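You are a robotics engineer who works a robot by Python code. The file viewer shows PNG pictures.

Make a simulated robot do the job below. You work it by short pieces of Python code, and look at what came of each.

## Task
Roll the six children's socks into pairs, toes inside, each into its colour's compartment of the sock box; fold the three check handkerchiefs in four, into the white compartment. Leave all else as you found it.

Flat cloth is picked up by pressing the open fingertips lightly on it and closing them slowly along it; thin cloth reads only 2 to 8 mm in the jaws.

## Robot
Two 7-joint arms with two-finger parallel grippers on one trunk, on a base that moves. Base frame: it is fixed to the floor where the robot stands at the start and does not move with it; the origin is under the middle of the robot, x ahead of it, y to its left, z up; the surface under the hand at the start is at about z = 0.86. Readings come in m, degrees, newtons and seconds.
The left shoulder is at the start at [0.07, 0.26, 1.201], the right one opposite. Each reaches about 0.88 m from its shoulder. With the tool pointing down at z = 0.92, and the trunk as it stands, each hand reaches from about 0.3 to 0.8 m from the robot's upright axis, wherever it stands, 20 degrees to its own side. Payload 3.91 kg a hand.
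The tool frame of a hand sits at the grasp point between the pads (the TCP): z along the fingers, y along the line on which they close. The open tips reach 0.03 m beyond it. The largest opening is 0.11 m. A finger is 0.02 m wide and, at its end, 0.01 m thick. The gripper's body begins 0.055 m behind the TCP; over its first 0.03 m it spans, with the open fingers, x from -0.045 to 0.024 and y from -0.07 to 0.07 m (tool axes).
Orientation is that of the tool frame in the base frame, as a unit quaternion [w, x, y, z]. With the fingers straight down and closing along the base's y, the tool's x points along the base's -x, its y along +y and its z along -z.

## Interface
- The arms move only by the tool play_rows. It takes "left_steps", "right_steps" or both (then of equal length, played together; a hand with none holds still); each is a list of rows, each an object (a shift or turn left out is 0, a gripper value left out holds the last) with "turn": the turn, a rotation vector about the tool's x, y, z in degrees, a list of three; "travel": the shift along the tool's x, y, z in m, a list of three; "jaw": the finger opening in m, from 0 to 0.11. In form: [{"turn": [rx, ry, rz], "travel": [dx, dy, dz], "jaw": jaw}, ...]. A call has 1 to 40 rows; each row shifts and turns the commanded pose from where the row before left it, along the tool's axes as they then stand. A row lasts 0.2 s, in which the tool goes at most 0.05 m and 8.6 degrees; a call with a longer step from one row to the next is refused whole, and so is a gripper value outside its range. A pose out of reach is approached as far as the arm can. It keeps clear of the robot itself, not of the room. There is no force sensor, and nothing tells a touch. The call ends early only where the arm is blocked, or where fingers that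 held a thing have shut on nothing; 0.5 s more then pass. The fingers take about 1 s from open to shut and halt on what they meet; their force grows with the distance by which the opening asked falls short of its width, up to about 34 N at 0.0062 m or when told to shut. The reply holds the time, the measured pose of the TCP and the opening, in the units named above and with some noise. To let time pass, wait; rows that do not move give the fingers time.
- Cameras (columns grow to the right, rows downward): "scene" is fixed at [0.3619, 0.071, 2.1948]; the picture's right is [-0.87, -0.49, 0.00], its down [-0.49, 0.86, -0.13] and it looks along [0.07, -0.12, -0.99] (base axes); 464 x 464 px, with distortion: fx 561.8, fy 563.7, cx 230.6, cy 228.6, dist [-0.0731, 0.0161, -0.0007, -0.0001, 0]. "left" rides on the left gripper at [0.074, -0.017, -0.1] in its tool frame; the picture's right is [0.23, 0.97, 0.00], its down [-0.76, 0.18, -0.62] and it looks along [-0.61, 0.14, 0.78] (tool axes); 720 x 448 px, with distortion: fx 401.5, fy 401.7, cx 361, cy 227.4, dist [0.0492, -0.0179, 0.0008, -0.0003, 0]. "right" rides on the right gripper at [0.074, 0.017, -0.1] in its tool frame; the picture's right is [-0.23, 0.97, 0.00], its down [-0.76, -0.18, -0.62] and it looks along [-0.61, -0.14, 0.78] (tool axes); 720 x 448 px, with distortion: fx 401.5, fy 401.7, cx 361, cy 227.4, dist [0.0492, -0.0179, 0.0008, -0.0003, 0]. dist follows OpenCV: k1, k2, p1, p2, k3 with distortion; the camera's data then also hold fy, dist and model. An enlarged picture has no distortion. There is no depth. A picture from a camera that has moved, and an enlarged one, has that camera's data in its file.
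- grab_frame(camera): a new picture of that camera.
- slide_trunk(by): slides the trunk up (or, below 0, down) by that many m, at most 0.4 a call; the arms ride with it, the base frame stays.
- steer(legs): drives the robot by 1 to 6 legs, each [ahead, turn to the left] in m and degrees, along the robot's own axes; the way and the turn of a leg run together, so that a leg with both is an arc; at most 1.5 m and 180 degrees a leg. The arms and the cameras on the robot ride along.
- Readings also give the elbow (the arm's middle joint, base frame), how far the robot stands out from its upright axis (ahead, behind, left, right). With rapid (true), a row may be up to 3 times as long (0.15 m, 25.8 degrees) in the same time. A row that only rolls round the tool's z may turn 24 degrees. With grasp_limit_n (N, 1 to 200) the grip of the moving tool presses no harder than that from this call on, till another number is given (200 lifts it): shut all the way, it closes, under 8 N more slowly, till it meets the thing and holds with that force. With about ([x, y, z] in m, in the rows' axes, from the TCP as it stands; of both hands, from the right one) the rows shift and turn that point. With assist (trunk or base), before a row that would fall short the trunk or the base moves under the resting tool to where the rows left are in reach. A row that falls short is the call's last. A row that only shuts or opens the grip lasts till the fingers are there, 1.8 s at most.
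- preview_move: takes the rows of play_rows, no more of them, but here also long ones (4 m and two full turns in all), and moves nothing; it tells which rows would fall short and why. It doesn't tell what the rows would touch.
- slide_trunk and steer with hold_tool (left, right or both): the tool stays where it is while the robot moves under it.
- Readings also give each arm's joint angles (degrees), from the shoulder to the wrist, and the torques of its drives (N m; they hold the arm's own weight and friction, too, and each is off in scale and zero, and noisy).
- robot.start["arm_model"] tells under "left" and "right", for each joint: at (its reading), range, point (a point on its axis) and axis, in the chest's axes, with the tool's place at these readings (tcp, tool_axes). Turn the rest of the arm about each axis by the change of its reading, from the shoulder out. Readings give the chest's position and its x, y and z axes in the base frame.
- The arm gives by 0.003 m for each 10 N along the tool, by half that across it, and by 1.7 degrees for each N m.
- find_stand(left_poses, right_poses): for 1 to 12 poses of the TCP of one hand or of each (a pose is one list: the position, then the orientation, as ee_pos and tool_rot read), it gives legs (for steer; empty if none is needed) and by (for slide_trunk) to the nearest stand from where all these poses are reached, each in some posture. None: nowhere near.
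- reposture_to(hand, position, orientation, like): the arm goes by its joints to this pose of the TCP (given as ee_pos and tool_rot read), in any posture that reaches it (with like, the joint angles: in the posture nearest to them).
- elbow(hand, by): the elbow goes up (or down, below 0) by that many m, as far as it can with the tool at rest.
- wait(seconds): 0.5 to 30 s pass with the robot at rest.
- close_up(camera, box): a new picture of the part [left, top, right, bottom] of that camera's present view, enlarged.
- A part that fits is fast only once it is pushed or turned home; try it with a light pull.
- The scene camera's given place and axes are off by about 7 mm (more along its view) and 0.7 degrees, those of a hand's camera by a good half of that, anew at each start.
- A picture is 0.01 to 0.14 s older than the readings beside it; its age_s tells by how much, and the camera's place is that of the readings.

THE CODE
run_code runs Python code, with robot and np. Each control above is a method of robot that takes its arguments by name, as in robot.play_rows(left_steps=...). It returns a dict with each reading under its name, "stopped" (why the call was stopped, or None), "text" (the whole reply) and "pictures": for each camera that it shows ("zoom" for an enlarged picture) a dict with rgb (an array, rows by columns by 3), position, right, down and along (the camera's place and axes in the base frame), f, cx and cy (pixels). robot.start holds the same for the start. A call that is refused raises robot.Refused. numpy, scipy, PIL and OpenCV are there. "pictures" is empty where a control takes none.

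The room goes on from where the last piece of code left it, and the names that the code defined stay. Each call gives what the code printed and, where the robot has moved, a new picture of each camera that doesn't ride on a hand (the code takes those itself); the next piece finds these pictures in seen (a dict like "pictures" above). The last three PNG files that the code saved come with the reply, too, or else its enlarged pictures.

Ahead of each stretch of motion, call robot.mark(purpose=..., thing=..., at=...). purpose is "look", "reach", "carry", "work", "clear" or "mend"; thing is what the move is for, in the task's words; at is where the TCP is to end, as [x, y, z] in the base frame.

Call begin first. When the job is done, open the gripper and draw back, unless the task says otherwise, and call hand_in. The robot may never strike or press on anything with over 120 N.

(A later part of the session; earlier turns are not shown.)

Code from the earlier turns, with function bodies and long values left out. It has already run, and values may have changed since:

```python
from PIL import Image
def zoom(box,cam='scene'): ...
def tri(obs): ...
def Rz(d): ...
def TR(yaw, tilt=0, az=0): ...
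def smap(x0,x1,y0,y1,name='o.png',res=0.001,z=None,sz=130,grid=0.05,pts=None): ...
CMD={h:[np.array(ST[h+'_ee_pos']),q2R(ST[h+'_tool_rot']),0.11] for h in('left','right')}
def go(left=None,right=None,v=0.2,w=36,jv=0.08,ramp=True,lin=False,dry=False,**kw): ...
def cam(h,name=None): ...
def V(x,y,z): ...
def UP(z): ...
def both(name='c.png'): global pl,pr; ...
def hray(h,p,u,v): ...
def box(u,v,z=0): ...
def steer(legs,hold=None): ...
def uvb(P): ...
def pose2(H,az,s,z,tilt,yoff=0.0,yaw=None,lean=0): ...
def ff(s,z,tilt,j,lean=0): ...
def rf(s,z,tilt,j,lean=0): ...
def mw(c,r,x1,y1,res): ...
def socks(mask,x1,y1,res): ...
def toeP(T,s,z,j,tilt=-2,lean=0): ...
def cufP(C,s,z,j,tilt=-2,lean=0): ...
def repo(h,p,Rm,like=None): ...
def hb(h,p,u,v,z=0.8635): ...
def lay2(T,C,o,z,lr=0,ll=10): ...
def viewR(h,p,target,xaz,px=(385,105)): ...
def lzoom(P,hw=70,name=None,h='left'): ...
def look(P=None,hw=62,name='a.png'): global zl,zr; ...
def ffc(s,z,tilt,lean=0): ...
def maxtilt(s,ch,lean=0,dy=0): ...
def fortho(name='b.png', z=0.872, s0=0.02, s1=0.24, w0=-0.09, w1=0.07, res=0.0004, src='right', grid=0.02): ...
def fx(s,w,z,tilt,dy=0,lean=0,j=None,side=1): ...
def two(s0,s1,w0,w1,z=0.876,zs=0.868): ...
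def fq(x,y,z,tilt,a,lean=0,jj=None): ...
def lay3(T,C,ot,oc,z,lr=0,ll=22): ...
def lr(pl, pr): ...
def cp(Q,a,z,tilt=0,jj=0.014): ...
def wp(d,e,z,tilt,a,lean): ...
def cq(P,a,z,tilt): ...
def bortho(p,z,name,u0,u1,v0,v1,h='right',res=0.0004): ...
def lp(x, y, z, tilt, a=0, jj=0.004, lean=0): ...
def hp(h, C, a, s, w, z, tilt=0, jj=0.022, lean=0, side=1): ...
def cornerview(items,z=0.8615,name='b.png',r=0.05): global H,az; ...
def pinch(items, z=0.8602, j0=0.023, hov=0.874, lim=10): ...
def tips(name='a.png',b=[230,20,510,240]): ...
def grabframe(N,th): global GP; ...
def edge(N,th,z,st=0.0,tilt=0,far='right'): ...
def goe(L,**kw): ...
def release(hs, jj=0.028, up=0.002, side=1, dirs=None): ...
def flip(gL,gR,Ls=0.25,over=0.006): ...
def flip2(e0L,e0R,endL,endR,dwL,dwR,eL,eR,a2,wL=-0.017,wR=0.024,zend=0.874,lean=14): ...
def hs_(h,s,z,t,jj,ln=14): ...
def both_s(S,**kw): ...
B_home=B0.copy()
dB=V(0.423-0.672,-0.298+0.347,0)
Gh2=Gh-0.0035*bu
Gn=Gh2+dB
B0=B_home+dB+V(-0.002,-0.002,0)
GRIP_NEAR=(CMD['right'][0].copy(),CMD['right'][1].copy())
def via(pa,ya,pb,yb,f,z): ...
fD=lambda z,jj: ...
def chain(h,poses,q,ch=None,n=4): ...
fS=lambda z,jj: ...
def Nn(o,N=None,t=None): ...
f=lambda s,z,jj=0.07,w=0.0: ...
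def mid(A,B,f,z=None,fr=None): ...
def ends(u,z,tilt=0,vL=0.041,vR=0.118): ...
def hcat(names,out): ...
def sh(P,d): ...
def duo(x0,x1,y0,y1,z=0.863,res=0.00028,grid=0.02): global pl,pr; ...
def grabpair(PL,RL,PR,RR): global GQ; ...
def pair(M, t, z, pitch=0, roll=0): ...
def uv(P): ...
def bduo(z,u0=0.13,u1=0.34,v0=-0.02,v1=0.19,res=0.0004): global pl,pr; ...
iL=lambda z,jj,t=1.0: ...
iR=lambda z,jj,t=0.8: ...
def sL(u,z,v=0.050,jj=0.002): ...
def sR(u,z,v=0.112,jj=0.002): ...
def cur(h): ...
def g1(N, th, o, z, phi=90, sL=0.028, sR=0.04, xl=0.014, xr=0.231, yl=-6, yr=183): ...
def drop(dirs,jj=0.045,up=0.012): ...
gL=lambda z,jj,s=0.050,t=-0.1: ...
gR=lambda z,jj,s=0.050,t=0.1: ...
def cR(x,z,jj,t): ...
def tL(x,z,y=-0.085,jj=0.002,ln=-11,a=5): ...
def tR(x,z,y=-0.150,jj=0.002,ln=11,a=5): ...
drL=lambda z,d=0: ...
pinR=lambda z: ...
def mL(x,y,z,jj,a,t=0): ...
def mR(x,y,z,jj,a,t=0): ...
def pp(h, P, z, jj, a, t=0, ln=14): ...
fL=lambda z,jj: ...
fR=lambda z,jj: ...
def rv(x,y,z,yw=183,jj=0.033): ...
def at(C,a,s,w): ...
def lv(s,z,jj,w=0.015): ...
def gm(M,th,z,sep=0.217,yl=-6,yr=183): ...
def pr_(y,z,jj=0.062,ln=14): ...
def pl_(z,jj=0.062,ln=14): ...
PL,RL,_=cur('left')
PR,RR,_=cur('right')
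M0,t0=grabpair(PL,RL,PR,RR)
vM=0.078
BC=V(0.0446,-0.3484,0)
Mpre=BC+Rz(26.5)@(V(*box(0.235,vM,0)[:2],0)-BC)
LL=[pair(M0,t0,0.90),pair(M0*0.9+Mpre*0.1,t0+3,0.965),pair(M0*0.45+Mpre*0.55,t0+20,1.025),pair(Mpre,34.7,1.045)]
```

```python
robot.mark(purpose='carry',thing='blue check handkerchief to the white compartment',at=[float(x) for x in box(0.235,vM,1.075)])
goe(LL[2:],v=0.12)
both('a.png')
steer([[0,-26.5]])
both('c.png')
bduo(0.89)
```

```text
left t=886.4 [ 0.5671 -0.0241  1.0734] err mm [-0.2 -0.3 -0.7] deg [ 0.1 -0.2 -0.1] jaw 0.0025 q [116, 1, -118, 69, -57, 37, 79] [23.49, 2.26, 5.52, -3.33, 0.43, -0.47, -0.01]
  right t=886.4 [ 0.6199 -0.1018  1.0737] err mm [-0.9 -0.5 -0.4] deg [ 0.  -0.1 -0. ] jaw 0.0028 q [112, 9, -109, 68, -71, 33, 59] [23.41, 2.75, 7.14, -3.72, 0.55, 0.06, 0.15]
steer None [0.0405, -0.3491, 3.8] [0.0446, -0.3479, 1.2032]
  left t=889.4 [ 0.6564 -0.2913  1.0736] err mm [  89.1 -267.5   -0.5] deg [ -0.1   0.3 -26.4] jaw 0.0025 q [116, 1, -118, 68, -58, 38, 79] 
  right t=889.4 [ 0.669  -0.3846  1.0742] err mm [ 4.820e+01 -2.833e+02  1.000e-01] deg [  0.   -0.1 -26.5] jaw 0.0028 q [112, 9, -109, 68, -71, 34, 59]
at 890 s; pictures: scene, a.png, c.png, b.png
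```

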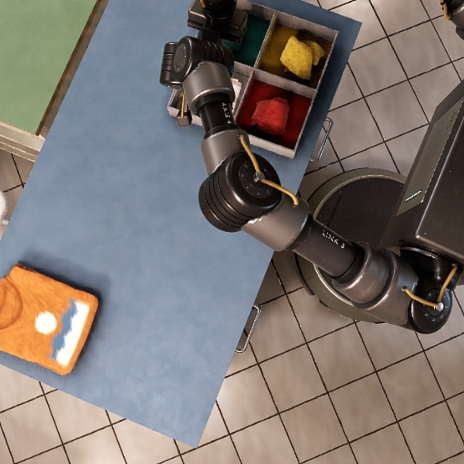

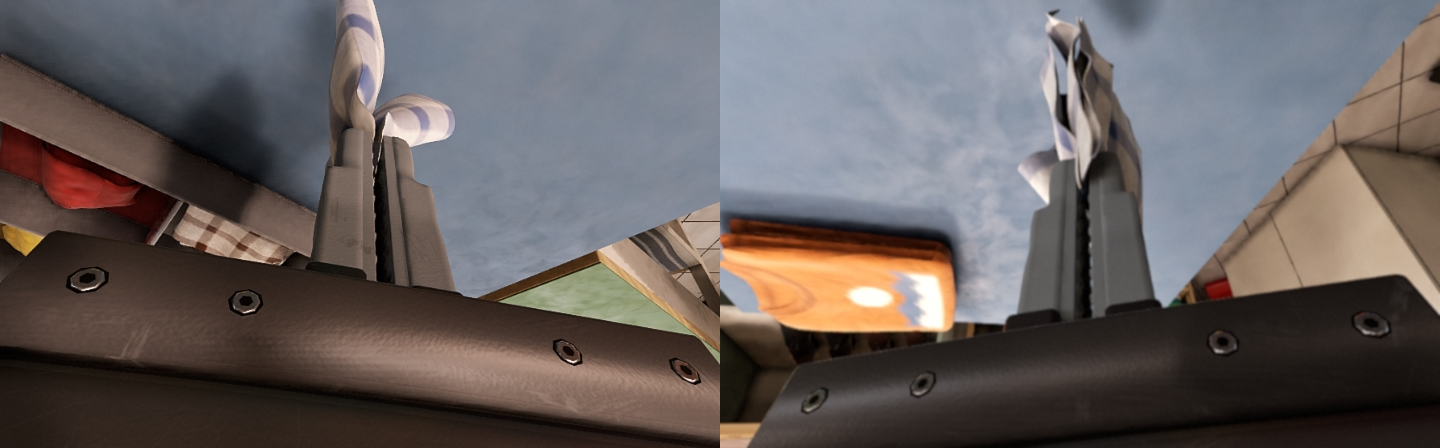

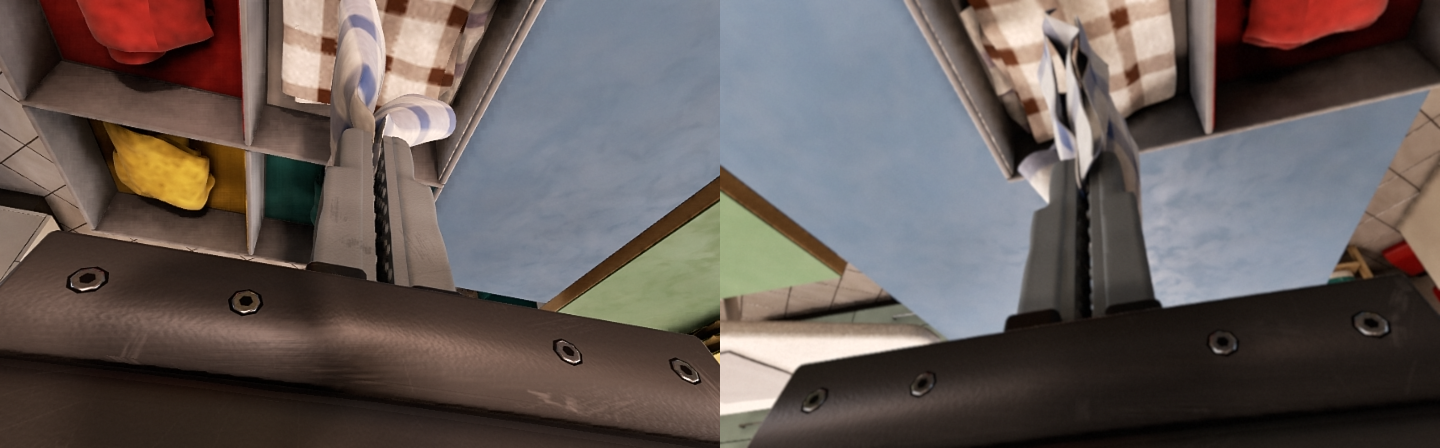

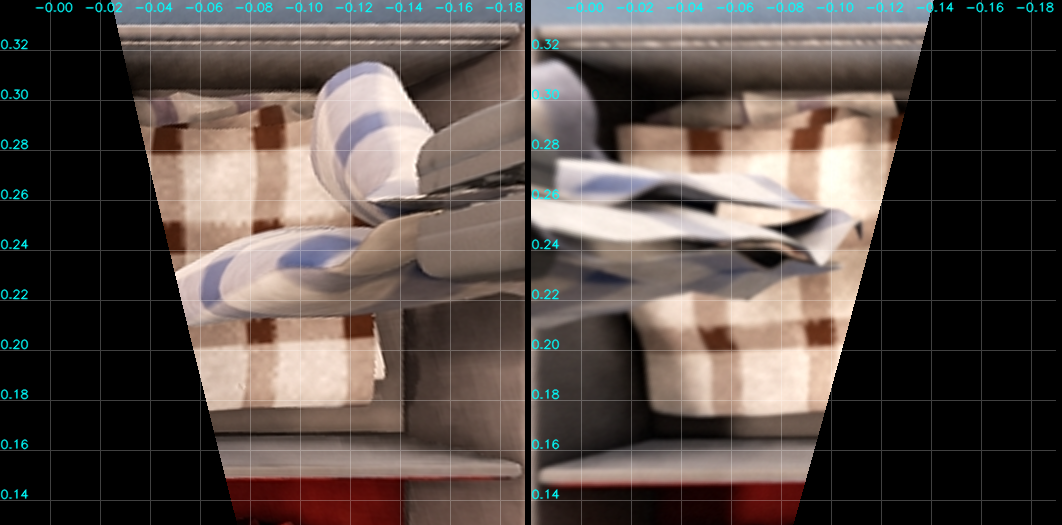

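```python
def lay(u,z,pitch,v=None): return pair(box(u,vM if v is None else v,0),8.2,z,pitch)
LY=[lay(0.27,1.025,-12),lay(0.287,0.992,-18),lay(0.272,0.973,-19),lay(0.243,0.955,-20),lay(0.218,0.938,-23),lay(0.202,0.916,-26)]
goe(LY,dry=True)
goe(LY[:2],v=0.09)
both('c.png')
bduo(0.895)
```

```text
7 every row is in reach
  left t=891.4 [ 0.7002 -0.2848  1.0195] err mm [ 0.4  0.2 -0.2] deg [-0.3 -0.   0.1] jaw 0.0025 q [111, 4, -119, 76, -50, 12, 80] [24.11, 1.48, 6.16, -2.79, 0.53, -0.73, -0.03]
  right t=891.4 [ 0.7135 -0.3778  1.0199] err mm [0.4 0.4 0.2] deg [ 0.1 -0.  -0. ] jaw 0.0028 q [105, 14, -108, 77, -58, 9, 61] [23.64, 0.75, 7.61, -2.45, 0.85, -0.04, 0.26]
at 892 s; pictures: scene, c.png, b.png
```

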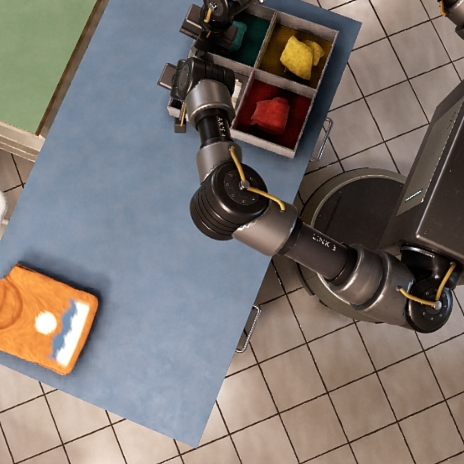

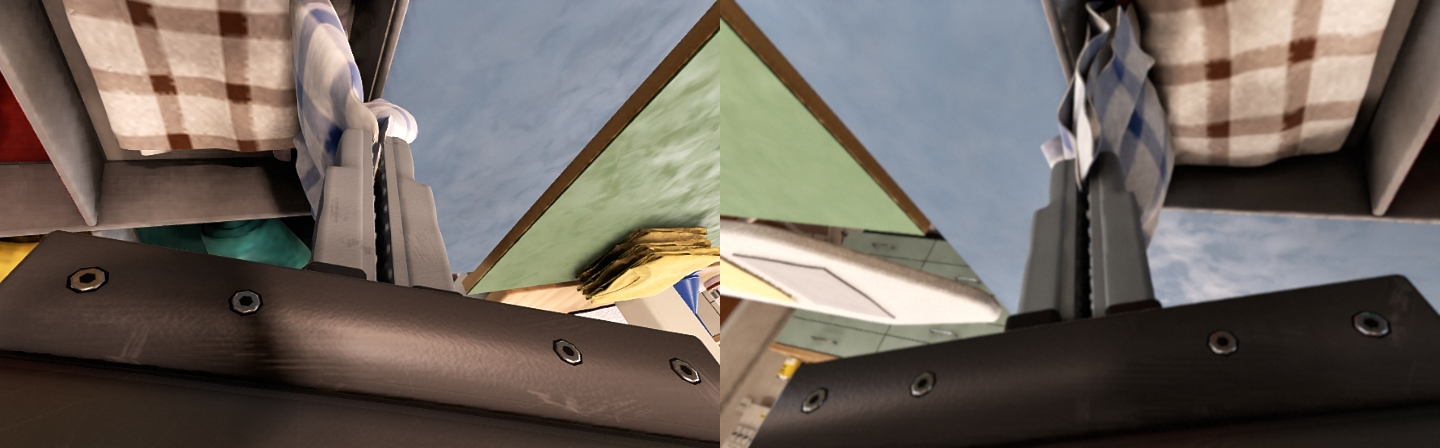

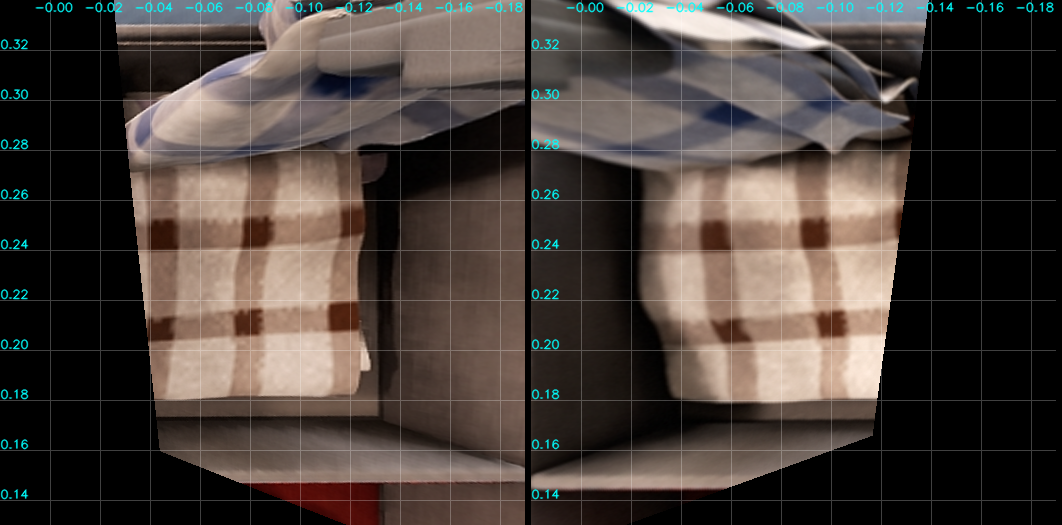

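```python
LY2=[lay(0.270,0.977,-19),lay(0.241,0.958,-20),lay(0.217,0.939,-23)]
goe(LY2,v=0.07)
both('c.png')
bduo(0.90)
```

```text
left t=894.0 [ 0.6287 -0.2949  0.9653] err mm [ 0.5  0.5 -0.5] deg [-0.3  0.2 -0.1] jaw 0.0025 q [108, 6, -119, 97, -48, -8, 91] [22.67, 0.62, 6.6, -1.66, 0.36, -0.78, -0.04]
  right t=894.0 [ 0.6419 -0.3879  0.9654] err mm [ 0.5  0.6 -0.4] deg [ 0.1 -0.   0.1] jaw 0.0028 q [101, 21, -108, 101, -54, -11, 72] [20.5, 0.91, 8.09, -2.8, 0.87, -0.17, 0.02]
at 894 s; pictures: scene, c.png, b.png
```

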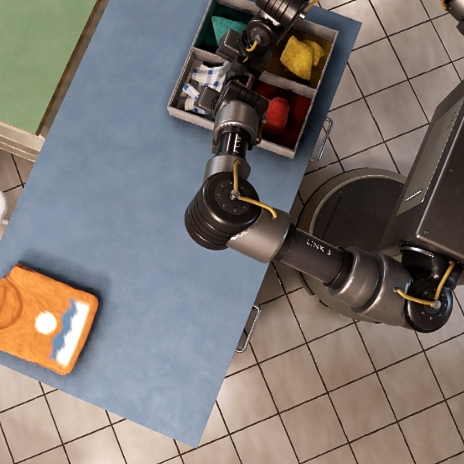

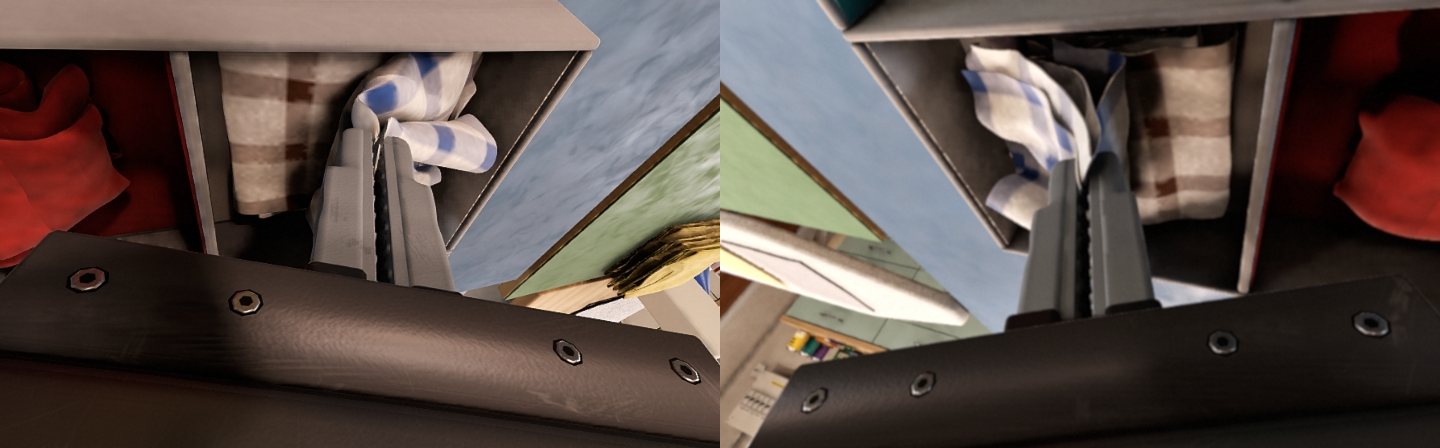

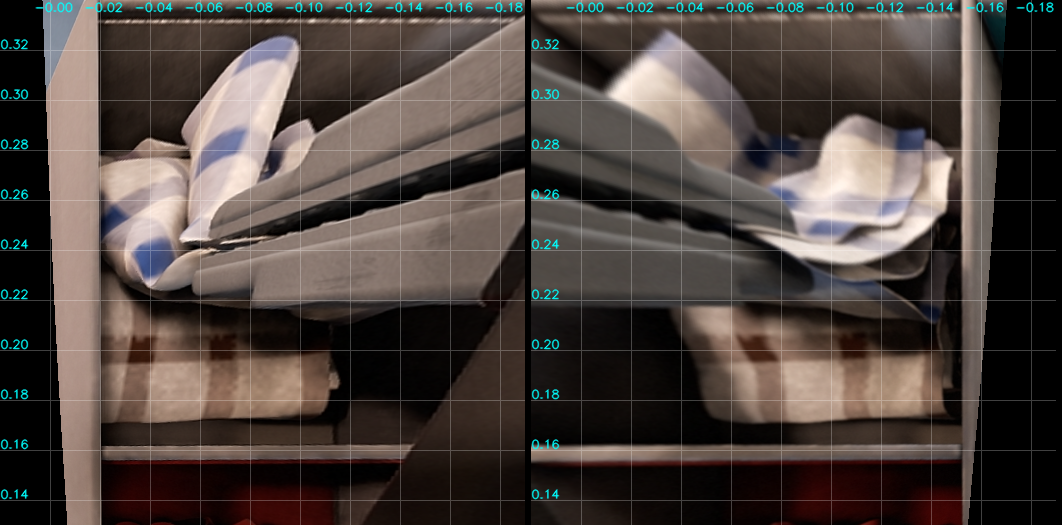

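```python
zl=zoom([280,20,540,200],'left');zr=zoom([220,20,480,200],'right');Image.fromarray(np.hstack([zl['rgb'],zr['rgb']])).save('a.png')
smap(0.56,0.78,-0.46,-0.24,'m.png',res=0.00028,z=0.91,grid=0.02)
```

```text
at 894 s; pictures: a.png, m.png
```

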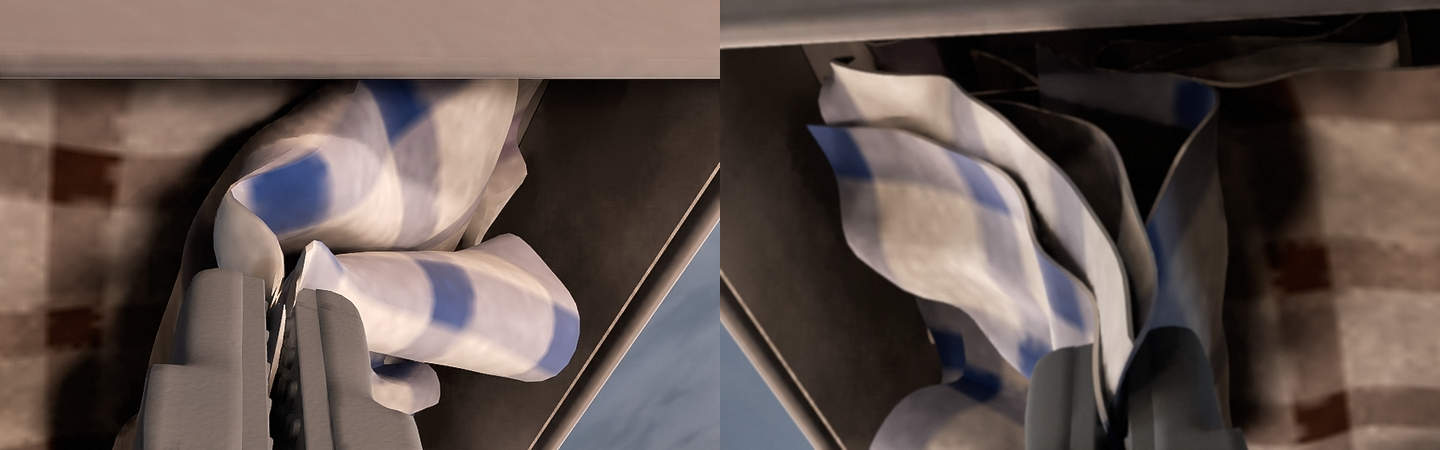

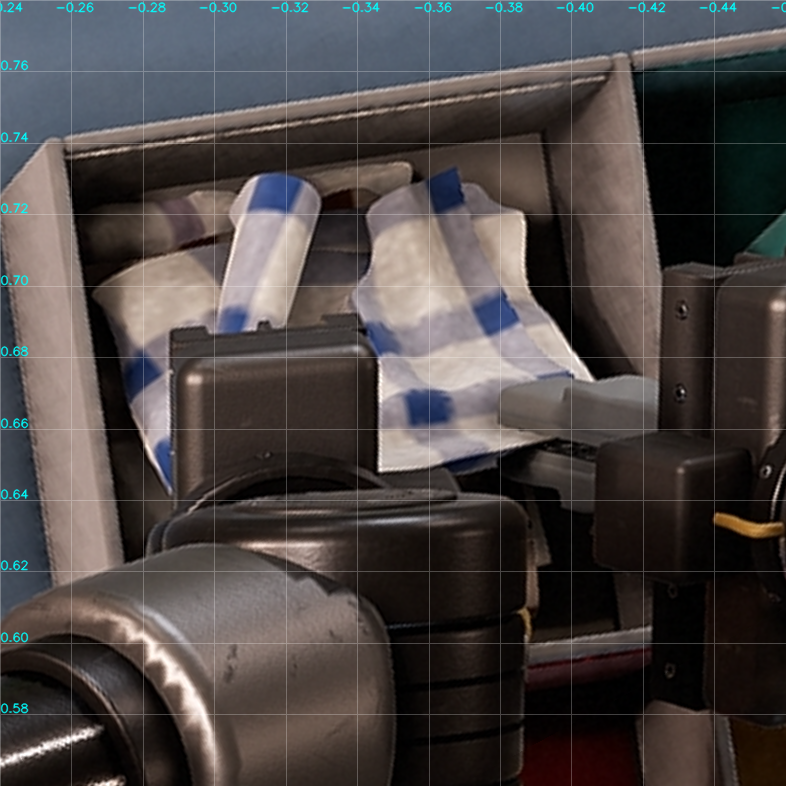

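```python
goe([lay(0.201,0.914,-26)],v=0.06)
robot.mark(purpose='clear',thing='blue check handkerchief',at=[float(x) for x in box(0.18,vM,1.0)])
E=lay(0.201,0.914,-26)
for h in E: CMD[h][2]=0.003
go(left=[(*E['left'],0.017)],right=[(*E['right'],0.017)],jv=0.04,ramp=False)
E1=lay(0.19,0.938,-24);E2=lay(0.19,0.975,-18)
go(left=[(*E1['left'],0.017),(*E2['left'],0.017)],right=[(*E1['right'],0.017),(*E2['right'],0.017)],v=0.07)
both('c.png')
bduo(0.90)
smap(0.56,0.78,-0.46,-0.24,'m.png',res=0.00028,z=0.91,grid=0.02)
```

```text
left t=895.5 [ 0.6106 -0.297   0.9403] err mm [-0.4  0.8  0.1] deg [-0.2  0.1 -0.1] jaw 0.0025 q [106, 5, -120, 102, -48, -17, 94] [22.48, 0.84, 6.44, -1.44, 0.23, -0.8, -0.05]
  right t=895.5 [ 0.6239 -0.3899  0.9397] err mm [-0.3  1.1 -0.4] deg [0.  0.1 0.2] jaw 0.0028 q [98, 22, -109, 106, -52, -19, 73] [20.94, 2.02, 8.32, -1.42, 0.75, -0.12, 0.06]
  left t=897.0 [ 0.6115 -0.297   0.9406] err mm [0.5 0.8 0.4] deg [-0.1  0.1 -0.1] jaw 0.0171 q [106, 5, -120, 102, -48, -17, 94] [22.16, 0.41, 6.47, -1.28, 0.33, -0.84, -0.06]
  right t=897.0 [ 0.6246 -0.39    0.94  ] err mm [ 0.4  1.  -0.1] deg [0.  0.1 0.2] jaw 0.0165 q [98, 22, -109, 106, -52, -19, 73] [20.9, 0.63, 7.5, -1.57, 0.85, -0.21, 0.1]
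  left t=898.9 [ 0.6039 -0.2974  1.0023] err mm [ 0.1  1.5 -0.4] deg [-0.   0.1  0. ] jaw 0.0171 q [113, 7, -116, 100, -52, -1, 95] [22.21, 0.9, 6.69, -2.4, 0.44, -0.81, 0.0]
  right t=898.9 [ 0.6175 -0.3914  1.0028] err mm [0.5 0.6 0.1] deg [ 0.2 -0.3  0.2] jaw 0.0165 q [106, 22, -106, 104, -59, -3, 77] [20.6, 0.25, 7.59, -2.29, 0.75, -0.07, 0.18]
at 899 s; pictures: scene, c.png, b.png, m.png
```

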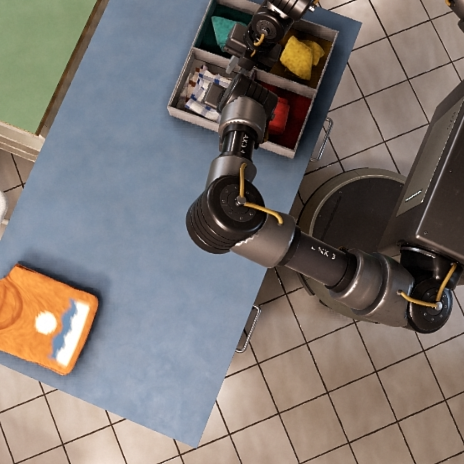

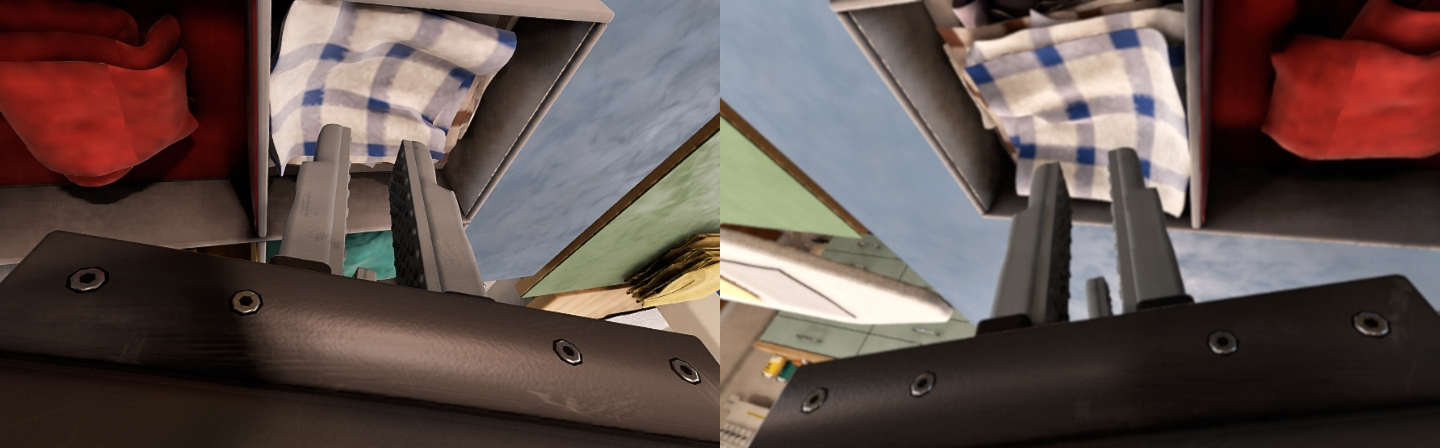

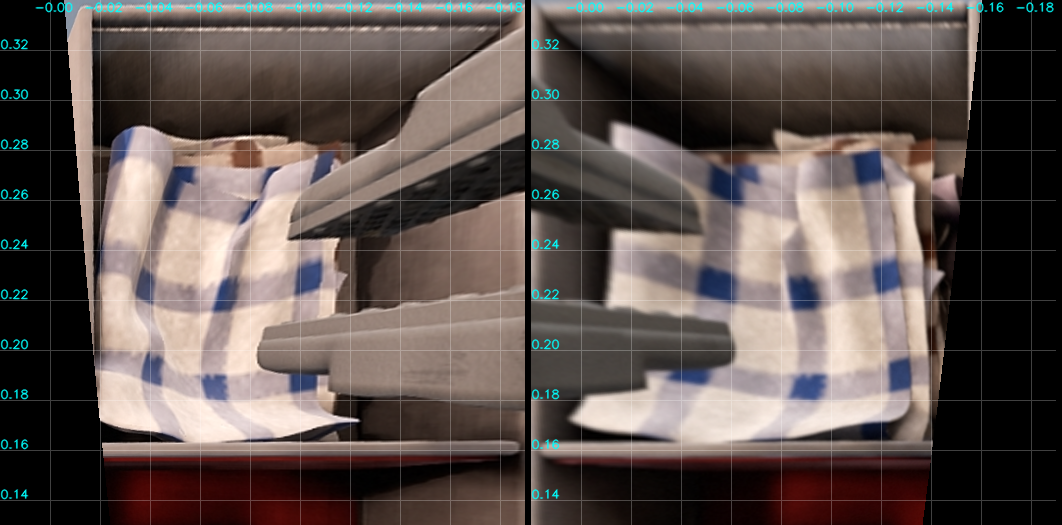

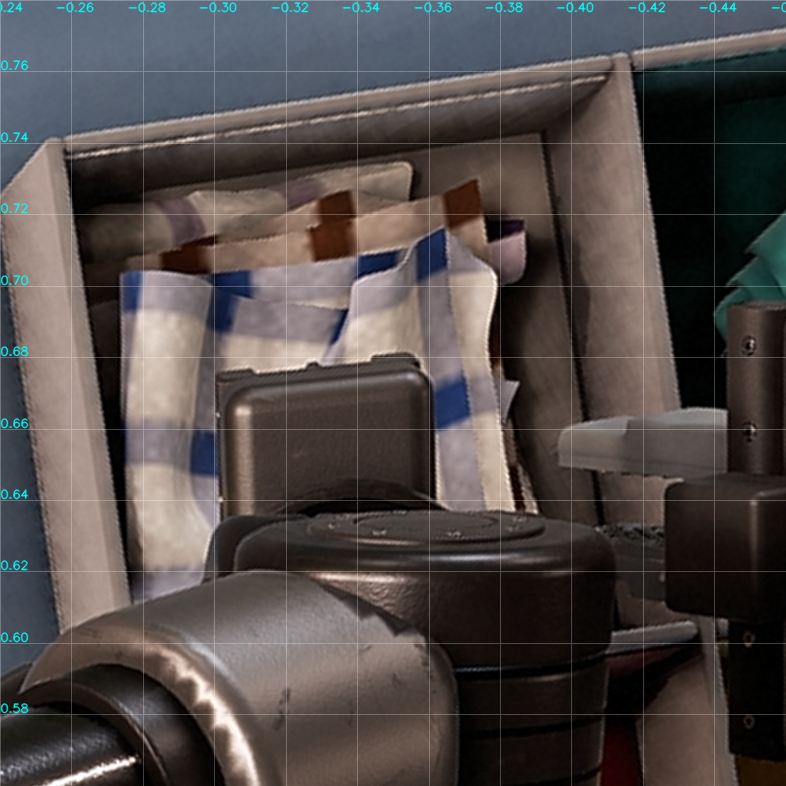

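```python
zl=zoom([250,0,530,190],'left');Image.fromarray(zl['rgb']).save('a.png')
zr=zoom([210,0,490,175],'right');Image.fromarray(zr['rgb']).save('b.png')
zr=zoom([220,0,480,80],'right');Image.fromarray(zr['rgb']).save('c.png')
```

```text
at 899 s; pictures: a.png, b.png, c.png
```

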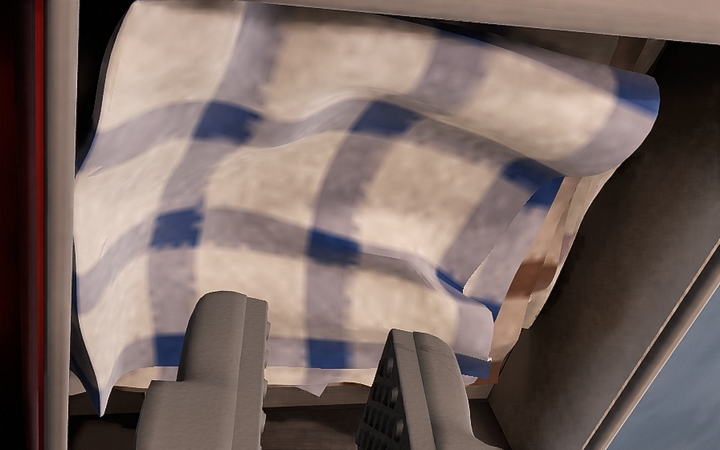

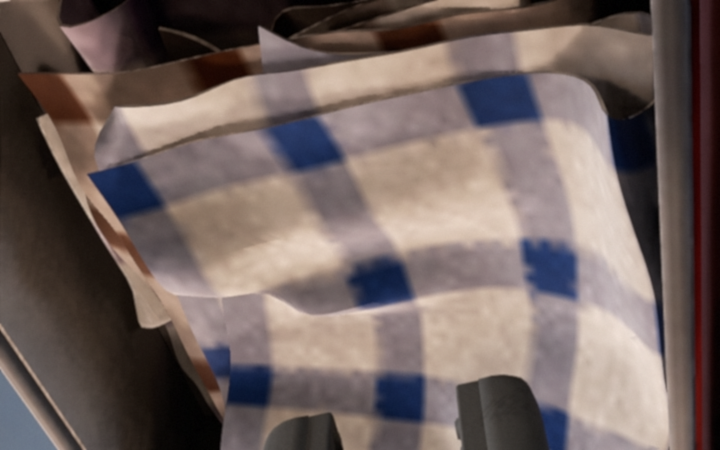

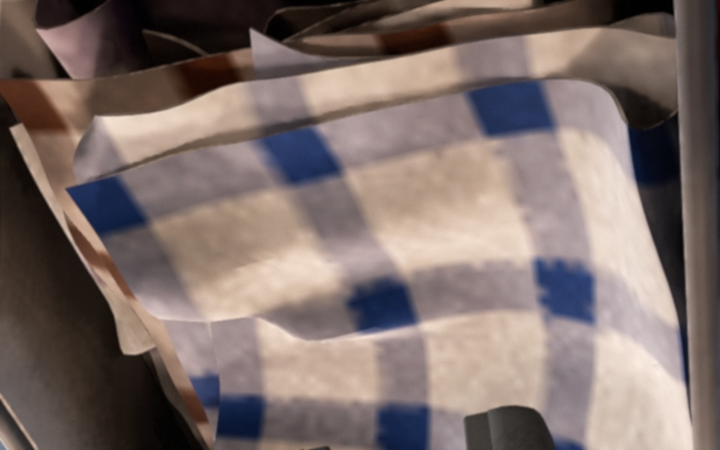

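```python
pl=cam('left');pr=cam('right')
def zl_(x,y): return (250+x*280/720,y*280/720)
def zr_(x,y): return (210+x*280/720,y*280/720)
for nm,a,b in[('hem .161',(165,352),(500,97)),('hem .203',(325,352),(305,143)),('row2 .161',(178,228),(549,265)),('row2 .203',(333,245),(380,280)),('row3 .161',(228,120),(545,432)),('row3 .203',(383,117),(400,398)),('corner',(320,396),(260,27)),('far c',(490,378),(88,175))]:
    r=tri([hray('left',pl,*zl_(*a)),hray('right',pr,*zr_(*b))])
    P=r[0] if isinstance(r,tuple) else r
    print(nm,np.round(uv(P),4),np.round(P,4),r[1] if isinstance(r,tuple) else '')
for h,p in(('left',pl),('right',pr)): print(h,uv(p['position']),p['position'])
```

```text
hem .161 [0.1963 0.1142 0.8757] [ 0.6307 -0.3791  0.8757] [0.0004997883409319022, 0.0004997883409319067]
hem .203 [0.238  0.1109 0.8802] [ 0.6716 -0.3699  0.8802] [0.0011686696829838565, 0.001168669682983688]
row2 .161 [0.1922 0.0754 0.8788] [ 0.6212 -0.3413  0.8788] [0.0015171542727664472, 0.0015171542727661393]
row2 .203 [0.2299 0.0764 0.8826] [ 0.6586 -0.3369  0.8826] [0.0004014918599866014, 0.0004014918599868538]
row3 .161 [0.194  0.0397 0.8965] [ 0.6179 -0.3057  0.8965] [0.0013161057897895544, 0.0013161057897896832]
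row3 .203 [0.2312 0.0427 0.8874] [ 0.655  -0.3034  0.8874] [0.0009028568561925717, 0.0009028568561925657]
corner [0.2433 0.1325 0.874 ] [ 0.6798 -0.3905  0.874 ] [0.0007782893611131496, 0.0007782893611133128]
far c [0.2853 0.1135 0.8895] [ 0.7187 -0.3657  0.8895] [0.002773112269559062, 0.0027731122695589653]
left [ 0.1415 -0.066   1.0718] [ 0.5508 -0.2086  1.0718]
right [0.1393 0.2204 1.0731] [ 0.5894 -0.4923  1.0731]
at 899 s; pictures: none, as the robot has not moved
```

```python
for nm,a,b in[('crest right end',zl_(100,415),zr_(606,115)),('crest left end',(297,-6),(458,217)),('crest mid blue',zl_(76,290),zr_(660,320))]:
    P,e=tri([hray('left',pl,*a),hray('right',pr,*b)]);print(nm,uv(P),np.round(e,4))
zl=zoom([240,0,340,190],'left');zr=zoom([410,0,510,235],'right')
A_=Image.fromarray(zl['rgb']);B_=Image.fromarray(zr['rgb']);print(A_.size,B_.size)
A_.save('a.png');B_.save('b.png');hcat(['a.png','b.png'],'c.png')
bortho(pl,0.905,'a.png',0.14,0.22,0.0,0.16,h='left',res=0.00016);bortho(pr,0.905,'b.png',0.14,0.22,0.0,0.16,h='right',res=0.00016)
```

```text
crest right end [0.1753 0.1183 0.8927] [0.002 0.002]
crest left end [0.1705 0.0113 0.912 ] [0.0005 0.0005]
crest mid blue [0.1665 0.0763 0.8992] [0.0024 0.0024]
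(720, 450) (720, 450)
at 899 s; pictures: c.png, a.png, b.png
```

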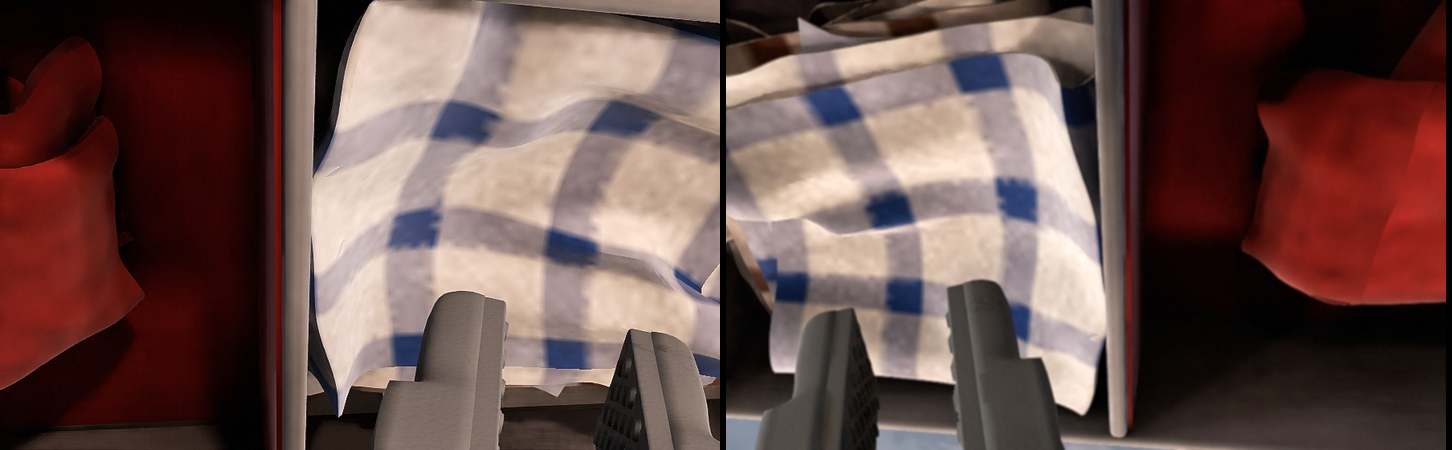

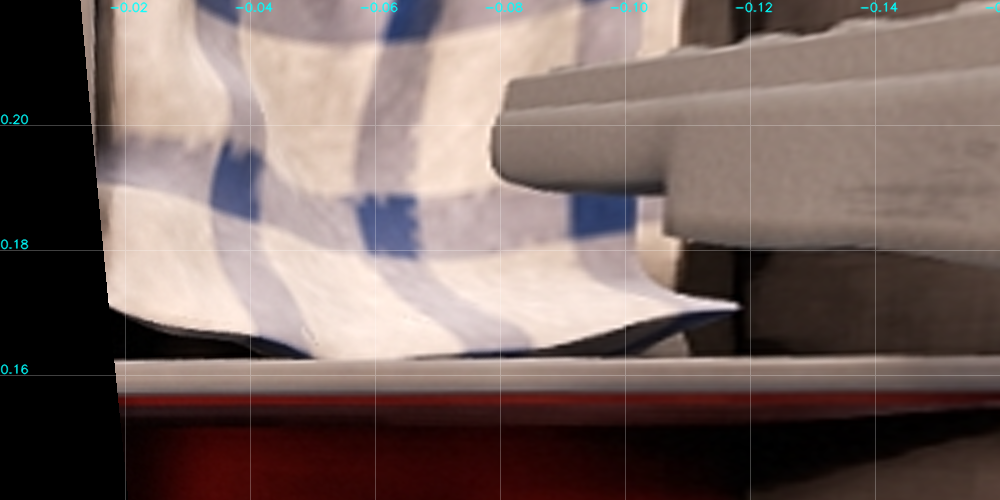

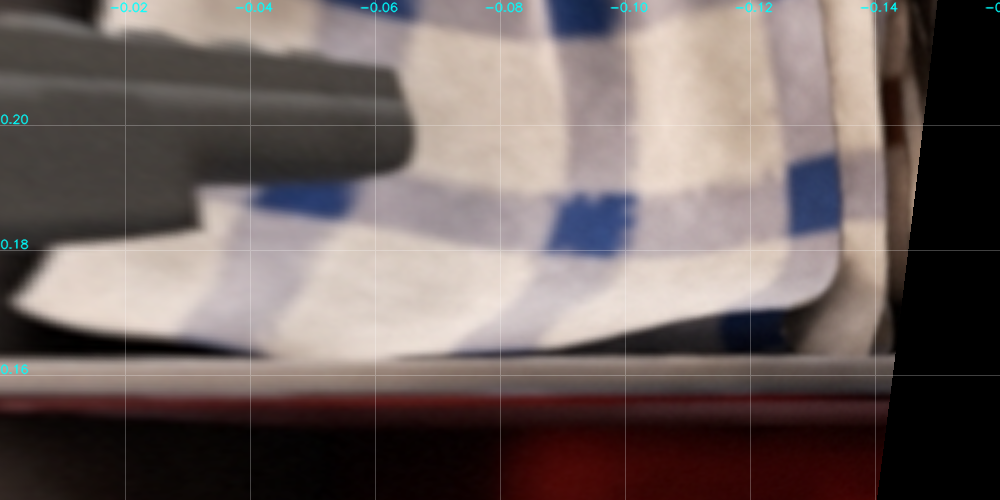

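```python
print(GRIP_NEAR,Gn,Gh2,dB,B0,B_home)
AL,AR=cur('left'),cur('right')
HRn=cp(Gn,188.2,0.94,1,0.02);print(HRn)
Lrest=(V(0.47,-0.15,1.06),TR(-75),0.06)
L1=mid(AL,Lrest,0.3,z=1.035);R1=mid(AR,HRn,0.5,z=1.0)
go(left=[L1,Lrest],right=[R1,HRn],dry=True)
```

```text
(array([ 0.60598318, -0.47773891,  0.92549543]), array([[ 0.14262893, -0.98962548,  0.01727398],
       [-0.98977623, -0.14260721,  0.00248922],
       [ 0.        , -0.01745241, -0.9998477 ]])) [ 0.60650139 -0.47766424  0.        ] [ 0.85550139 -0.52666424  0.        ] [-0.249  0.049  0.   ] [ 0.42014423 -0.29406134  0.        ] [ 0.67114423 -0.34106134  0.        ]
(array([ 0.60598318, -0.47773891,  0.96999543]), array([[ 1.42628934e-01, -9.89625483e-01,  1.72739771e-02],
       [-9.89776231e-01, -1.42607211e-01,  2.48921812e-03],
       [-1.87770227e-18, -1.74524064e-02, -9.99847695e-01]]), 0.02)
7 every row is in reach
at 899 s; pictures: scene
```

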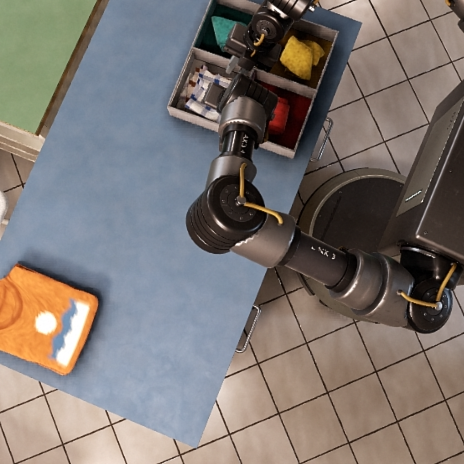

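```python
robot.mark(purpose='reach',thing='sock box: its divider, to slide the box back to its place',at=[0.606,-0.478,0.97])
go(left=[L1,Lrest],right=[R1,HRn],v=0.16)
smap(0.39,0.81,-0.66,-0.22,'m.png',res=0.00045,z=0.90,grid=0.05)
smap(0.56,0.78,-0.46,-0.24,'b.png',res=0.00026,z=0.885,grid=0.02)
cam('right','a.png')
```

```text
left t=901.0 [ 0.4704 -0.1484  1.0598] err mm [ 0.4  1.6 -0.2] deg [ 0.  -0.2 -0.2] jaw 0.0599 q [126, 24, -115, 123, -64, 22, 108] [17.85, -2.1, 5.63, -2.54, -0.06, -0.3, -0.07]
  right t=901.0 [ 0.6061 -0.4769  0.9706] err mm [0.1 0.8 0.6] deg [ 0.  -0.2  0.2] jaw 0.0196 q [107, 20, -113, 95, -71, 13, 70] [21.79, 0.36, 7.5, -1.68, 0.19, -0.05, 0.3]
at 901 s; pictures: scene, m.png, b.png, a.png
```

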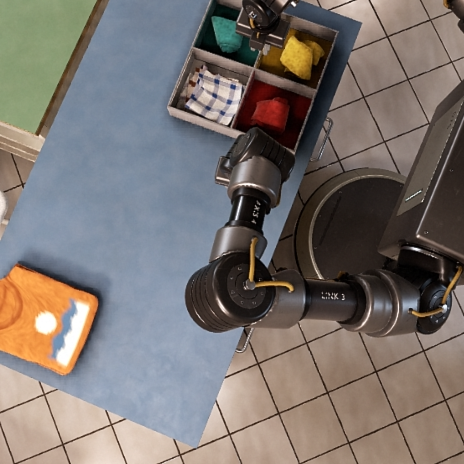

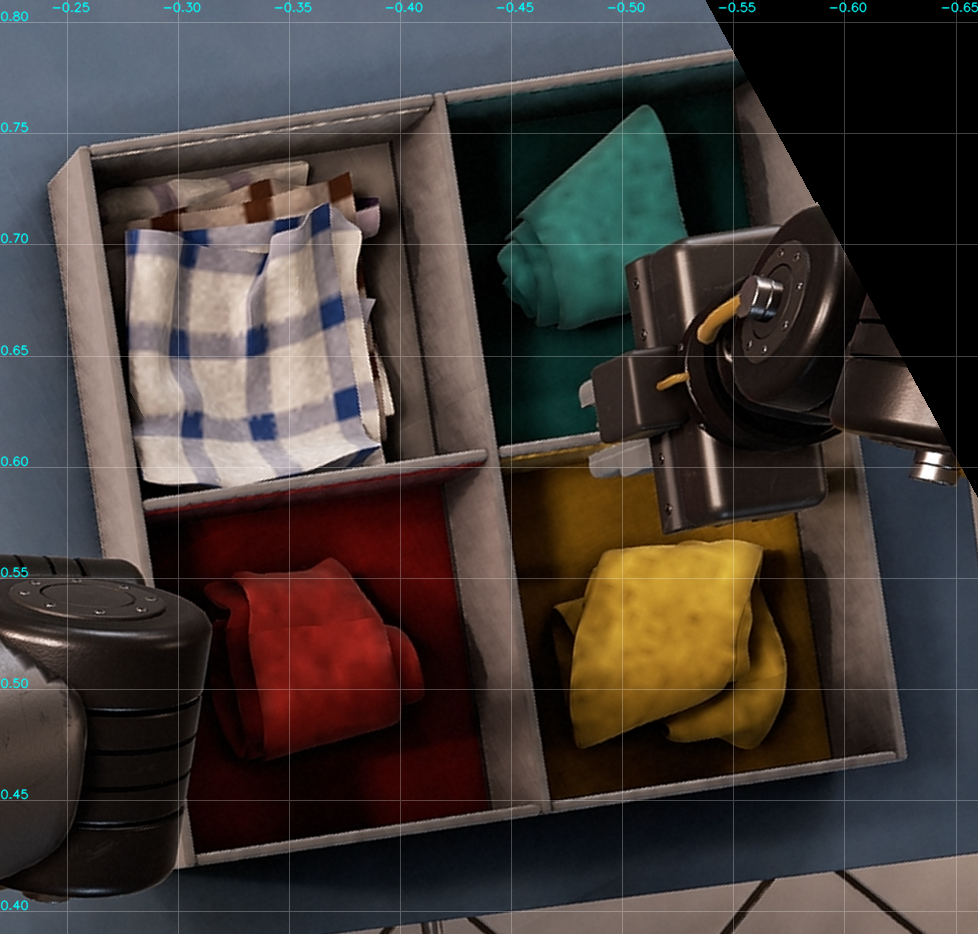

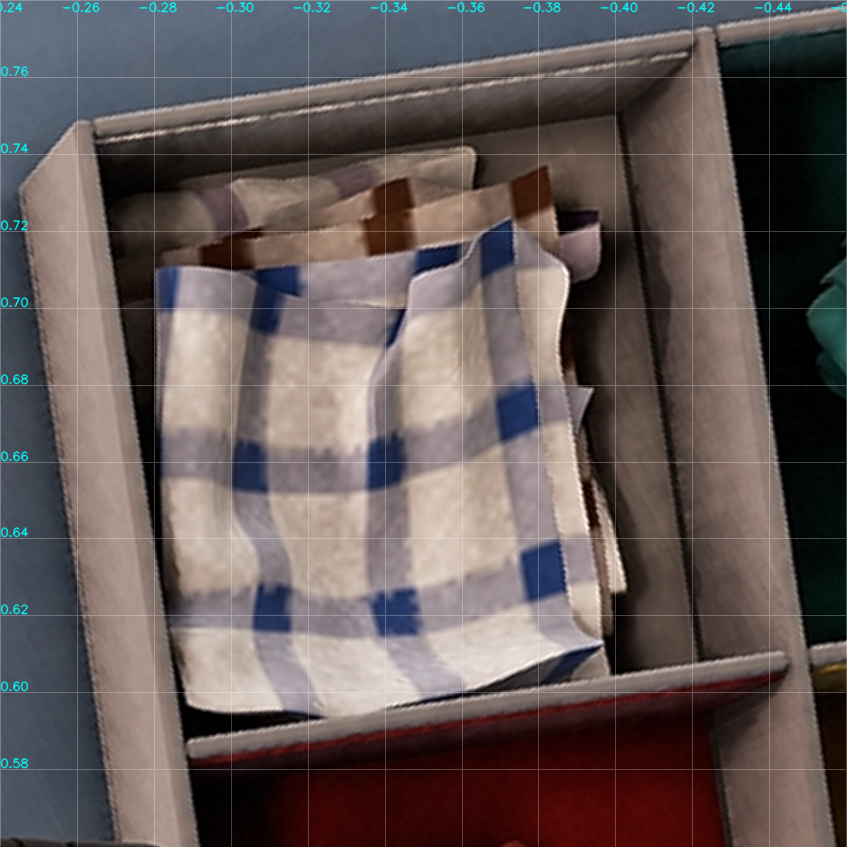

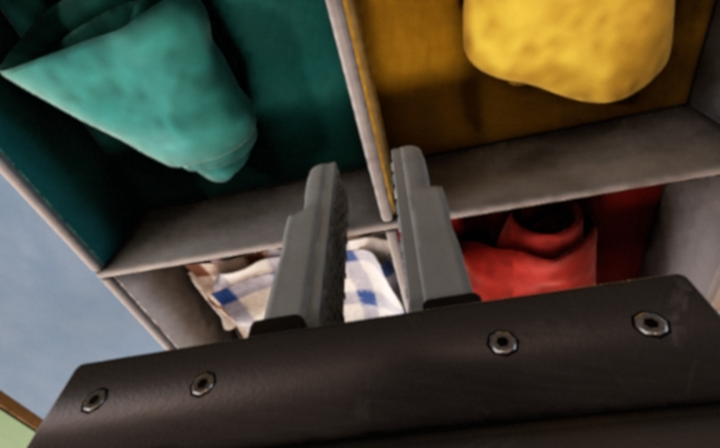

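```python
steer([[0,26.5]],hold='right')
go(right=[cp(Gn,188.2,0.926,1,0.02)],v=0.08)
pr=cam('right','a.png')
bortho(pr,0.917,'b.png',0.11,0.21,0.15,0.30,h='right',res=0.0002)
print(uv(V(*Gn[:2],0)))
```

```text
steer None [0.0442, -0.3465, 30.8] [0.0447, -0.347, 1.203]
  left t=905.7 [0.3359 0.0211 1.0599] err mm [-1.341e+02  1.711e+02 -1.000e-01] deg [-0.1  0.1 26.8] jaw 0.0599 q [126, 24, -115, 123, -65, 22, 108] 
  right t=905.7 [ 0.607  -0.4752  0.9697] err mm [ 1.   2.5 -0.3] deg [ 0.  -0.1  0.3] jaw 0.0196 q [115, 60, -118, 124, -78, 6, 84] 
  right t=906.5 [ 0.6061 -0.4779  0.956 ] err mm [ 0.1 -0.2  0. ] deg [ 0.  -0.1 -0.2] jaw 0.0196 q [116, 60, -122, 124, -75, 4, 84] [13.54, -4.61, 7.79, -1.6, 0.1, 0.16, 0.12]
[0.1583 0.2083 0.    ]
at 906 s; pictures: scene, a.png, b.png
```

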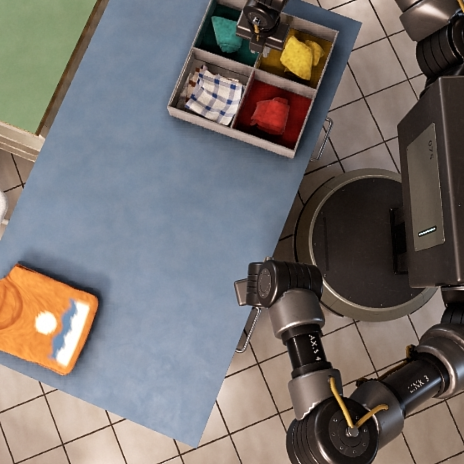

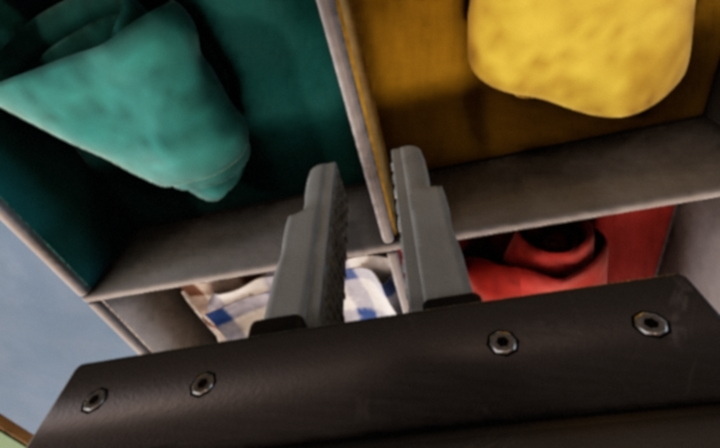

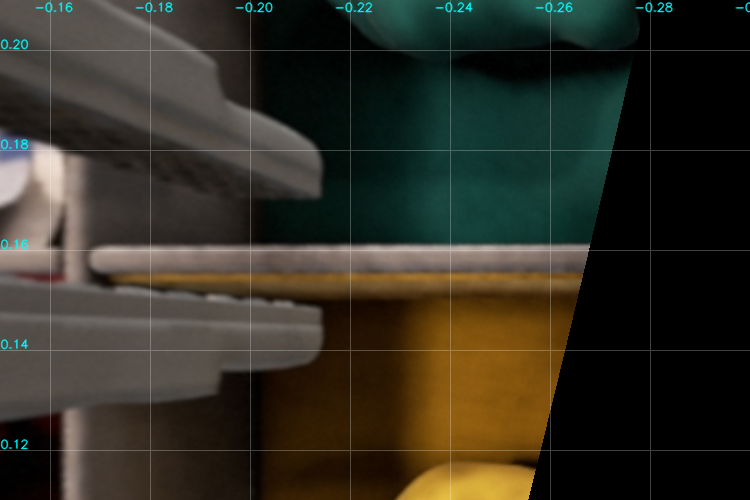

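```python
G0_=cp(Gn,188.2,0.8955,1,0.02)
go(right=[G0_],v=0.07)
go(right=[(G0_[0],G0_[1],0.0)],jv=0.04,ramp=False,grasp_limit_n=20)
dH=V(*(Gh2-Gn)[:2],0)
S1=(G0_[0]+0.1*dH+UP(0.0015),G0_[1],0.0);S2=(G0_[0]+dH+UP(0.0015),G0_[1],0.0)
go(right=[S1,S2],v=0.07,dry=True)
smap(0.35,1.1,-0.75,-0.1,'m.png',res=0.0008,z=0.917)
```

```text
right t=907.6 [ 0.6061 -0.4783  0.9256] err mm [ 0.1 -0.6  0.1] deg [-0.2  0.1 -0.2] jaw 0.0196 q [111, 60, -123, 123, -72, 0, 83] [13.72, -2.93, 6.67, -1.35, 0.21, 0.12, 0.04]
  right t=909.2 [ 0.6063 -0.4773  0.9252] err mm [ 0.3  0.4 -0.3] deg [-0.   0.6 -0. ] jaw 0.0048 q [111, 60, -123, 123, -72, 1, 83] [12.32, -3.49, 5.96, -0.37, -0.17, 0.68, 0.13]
20 every row is in reach
at 909 s; pictures: scene, m.png
```

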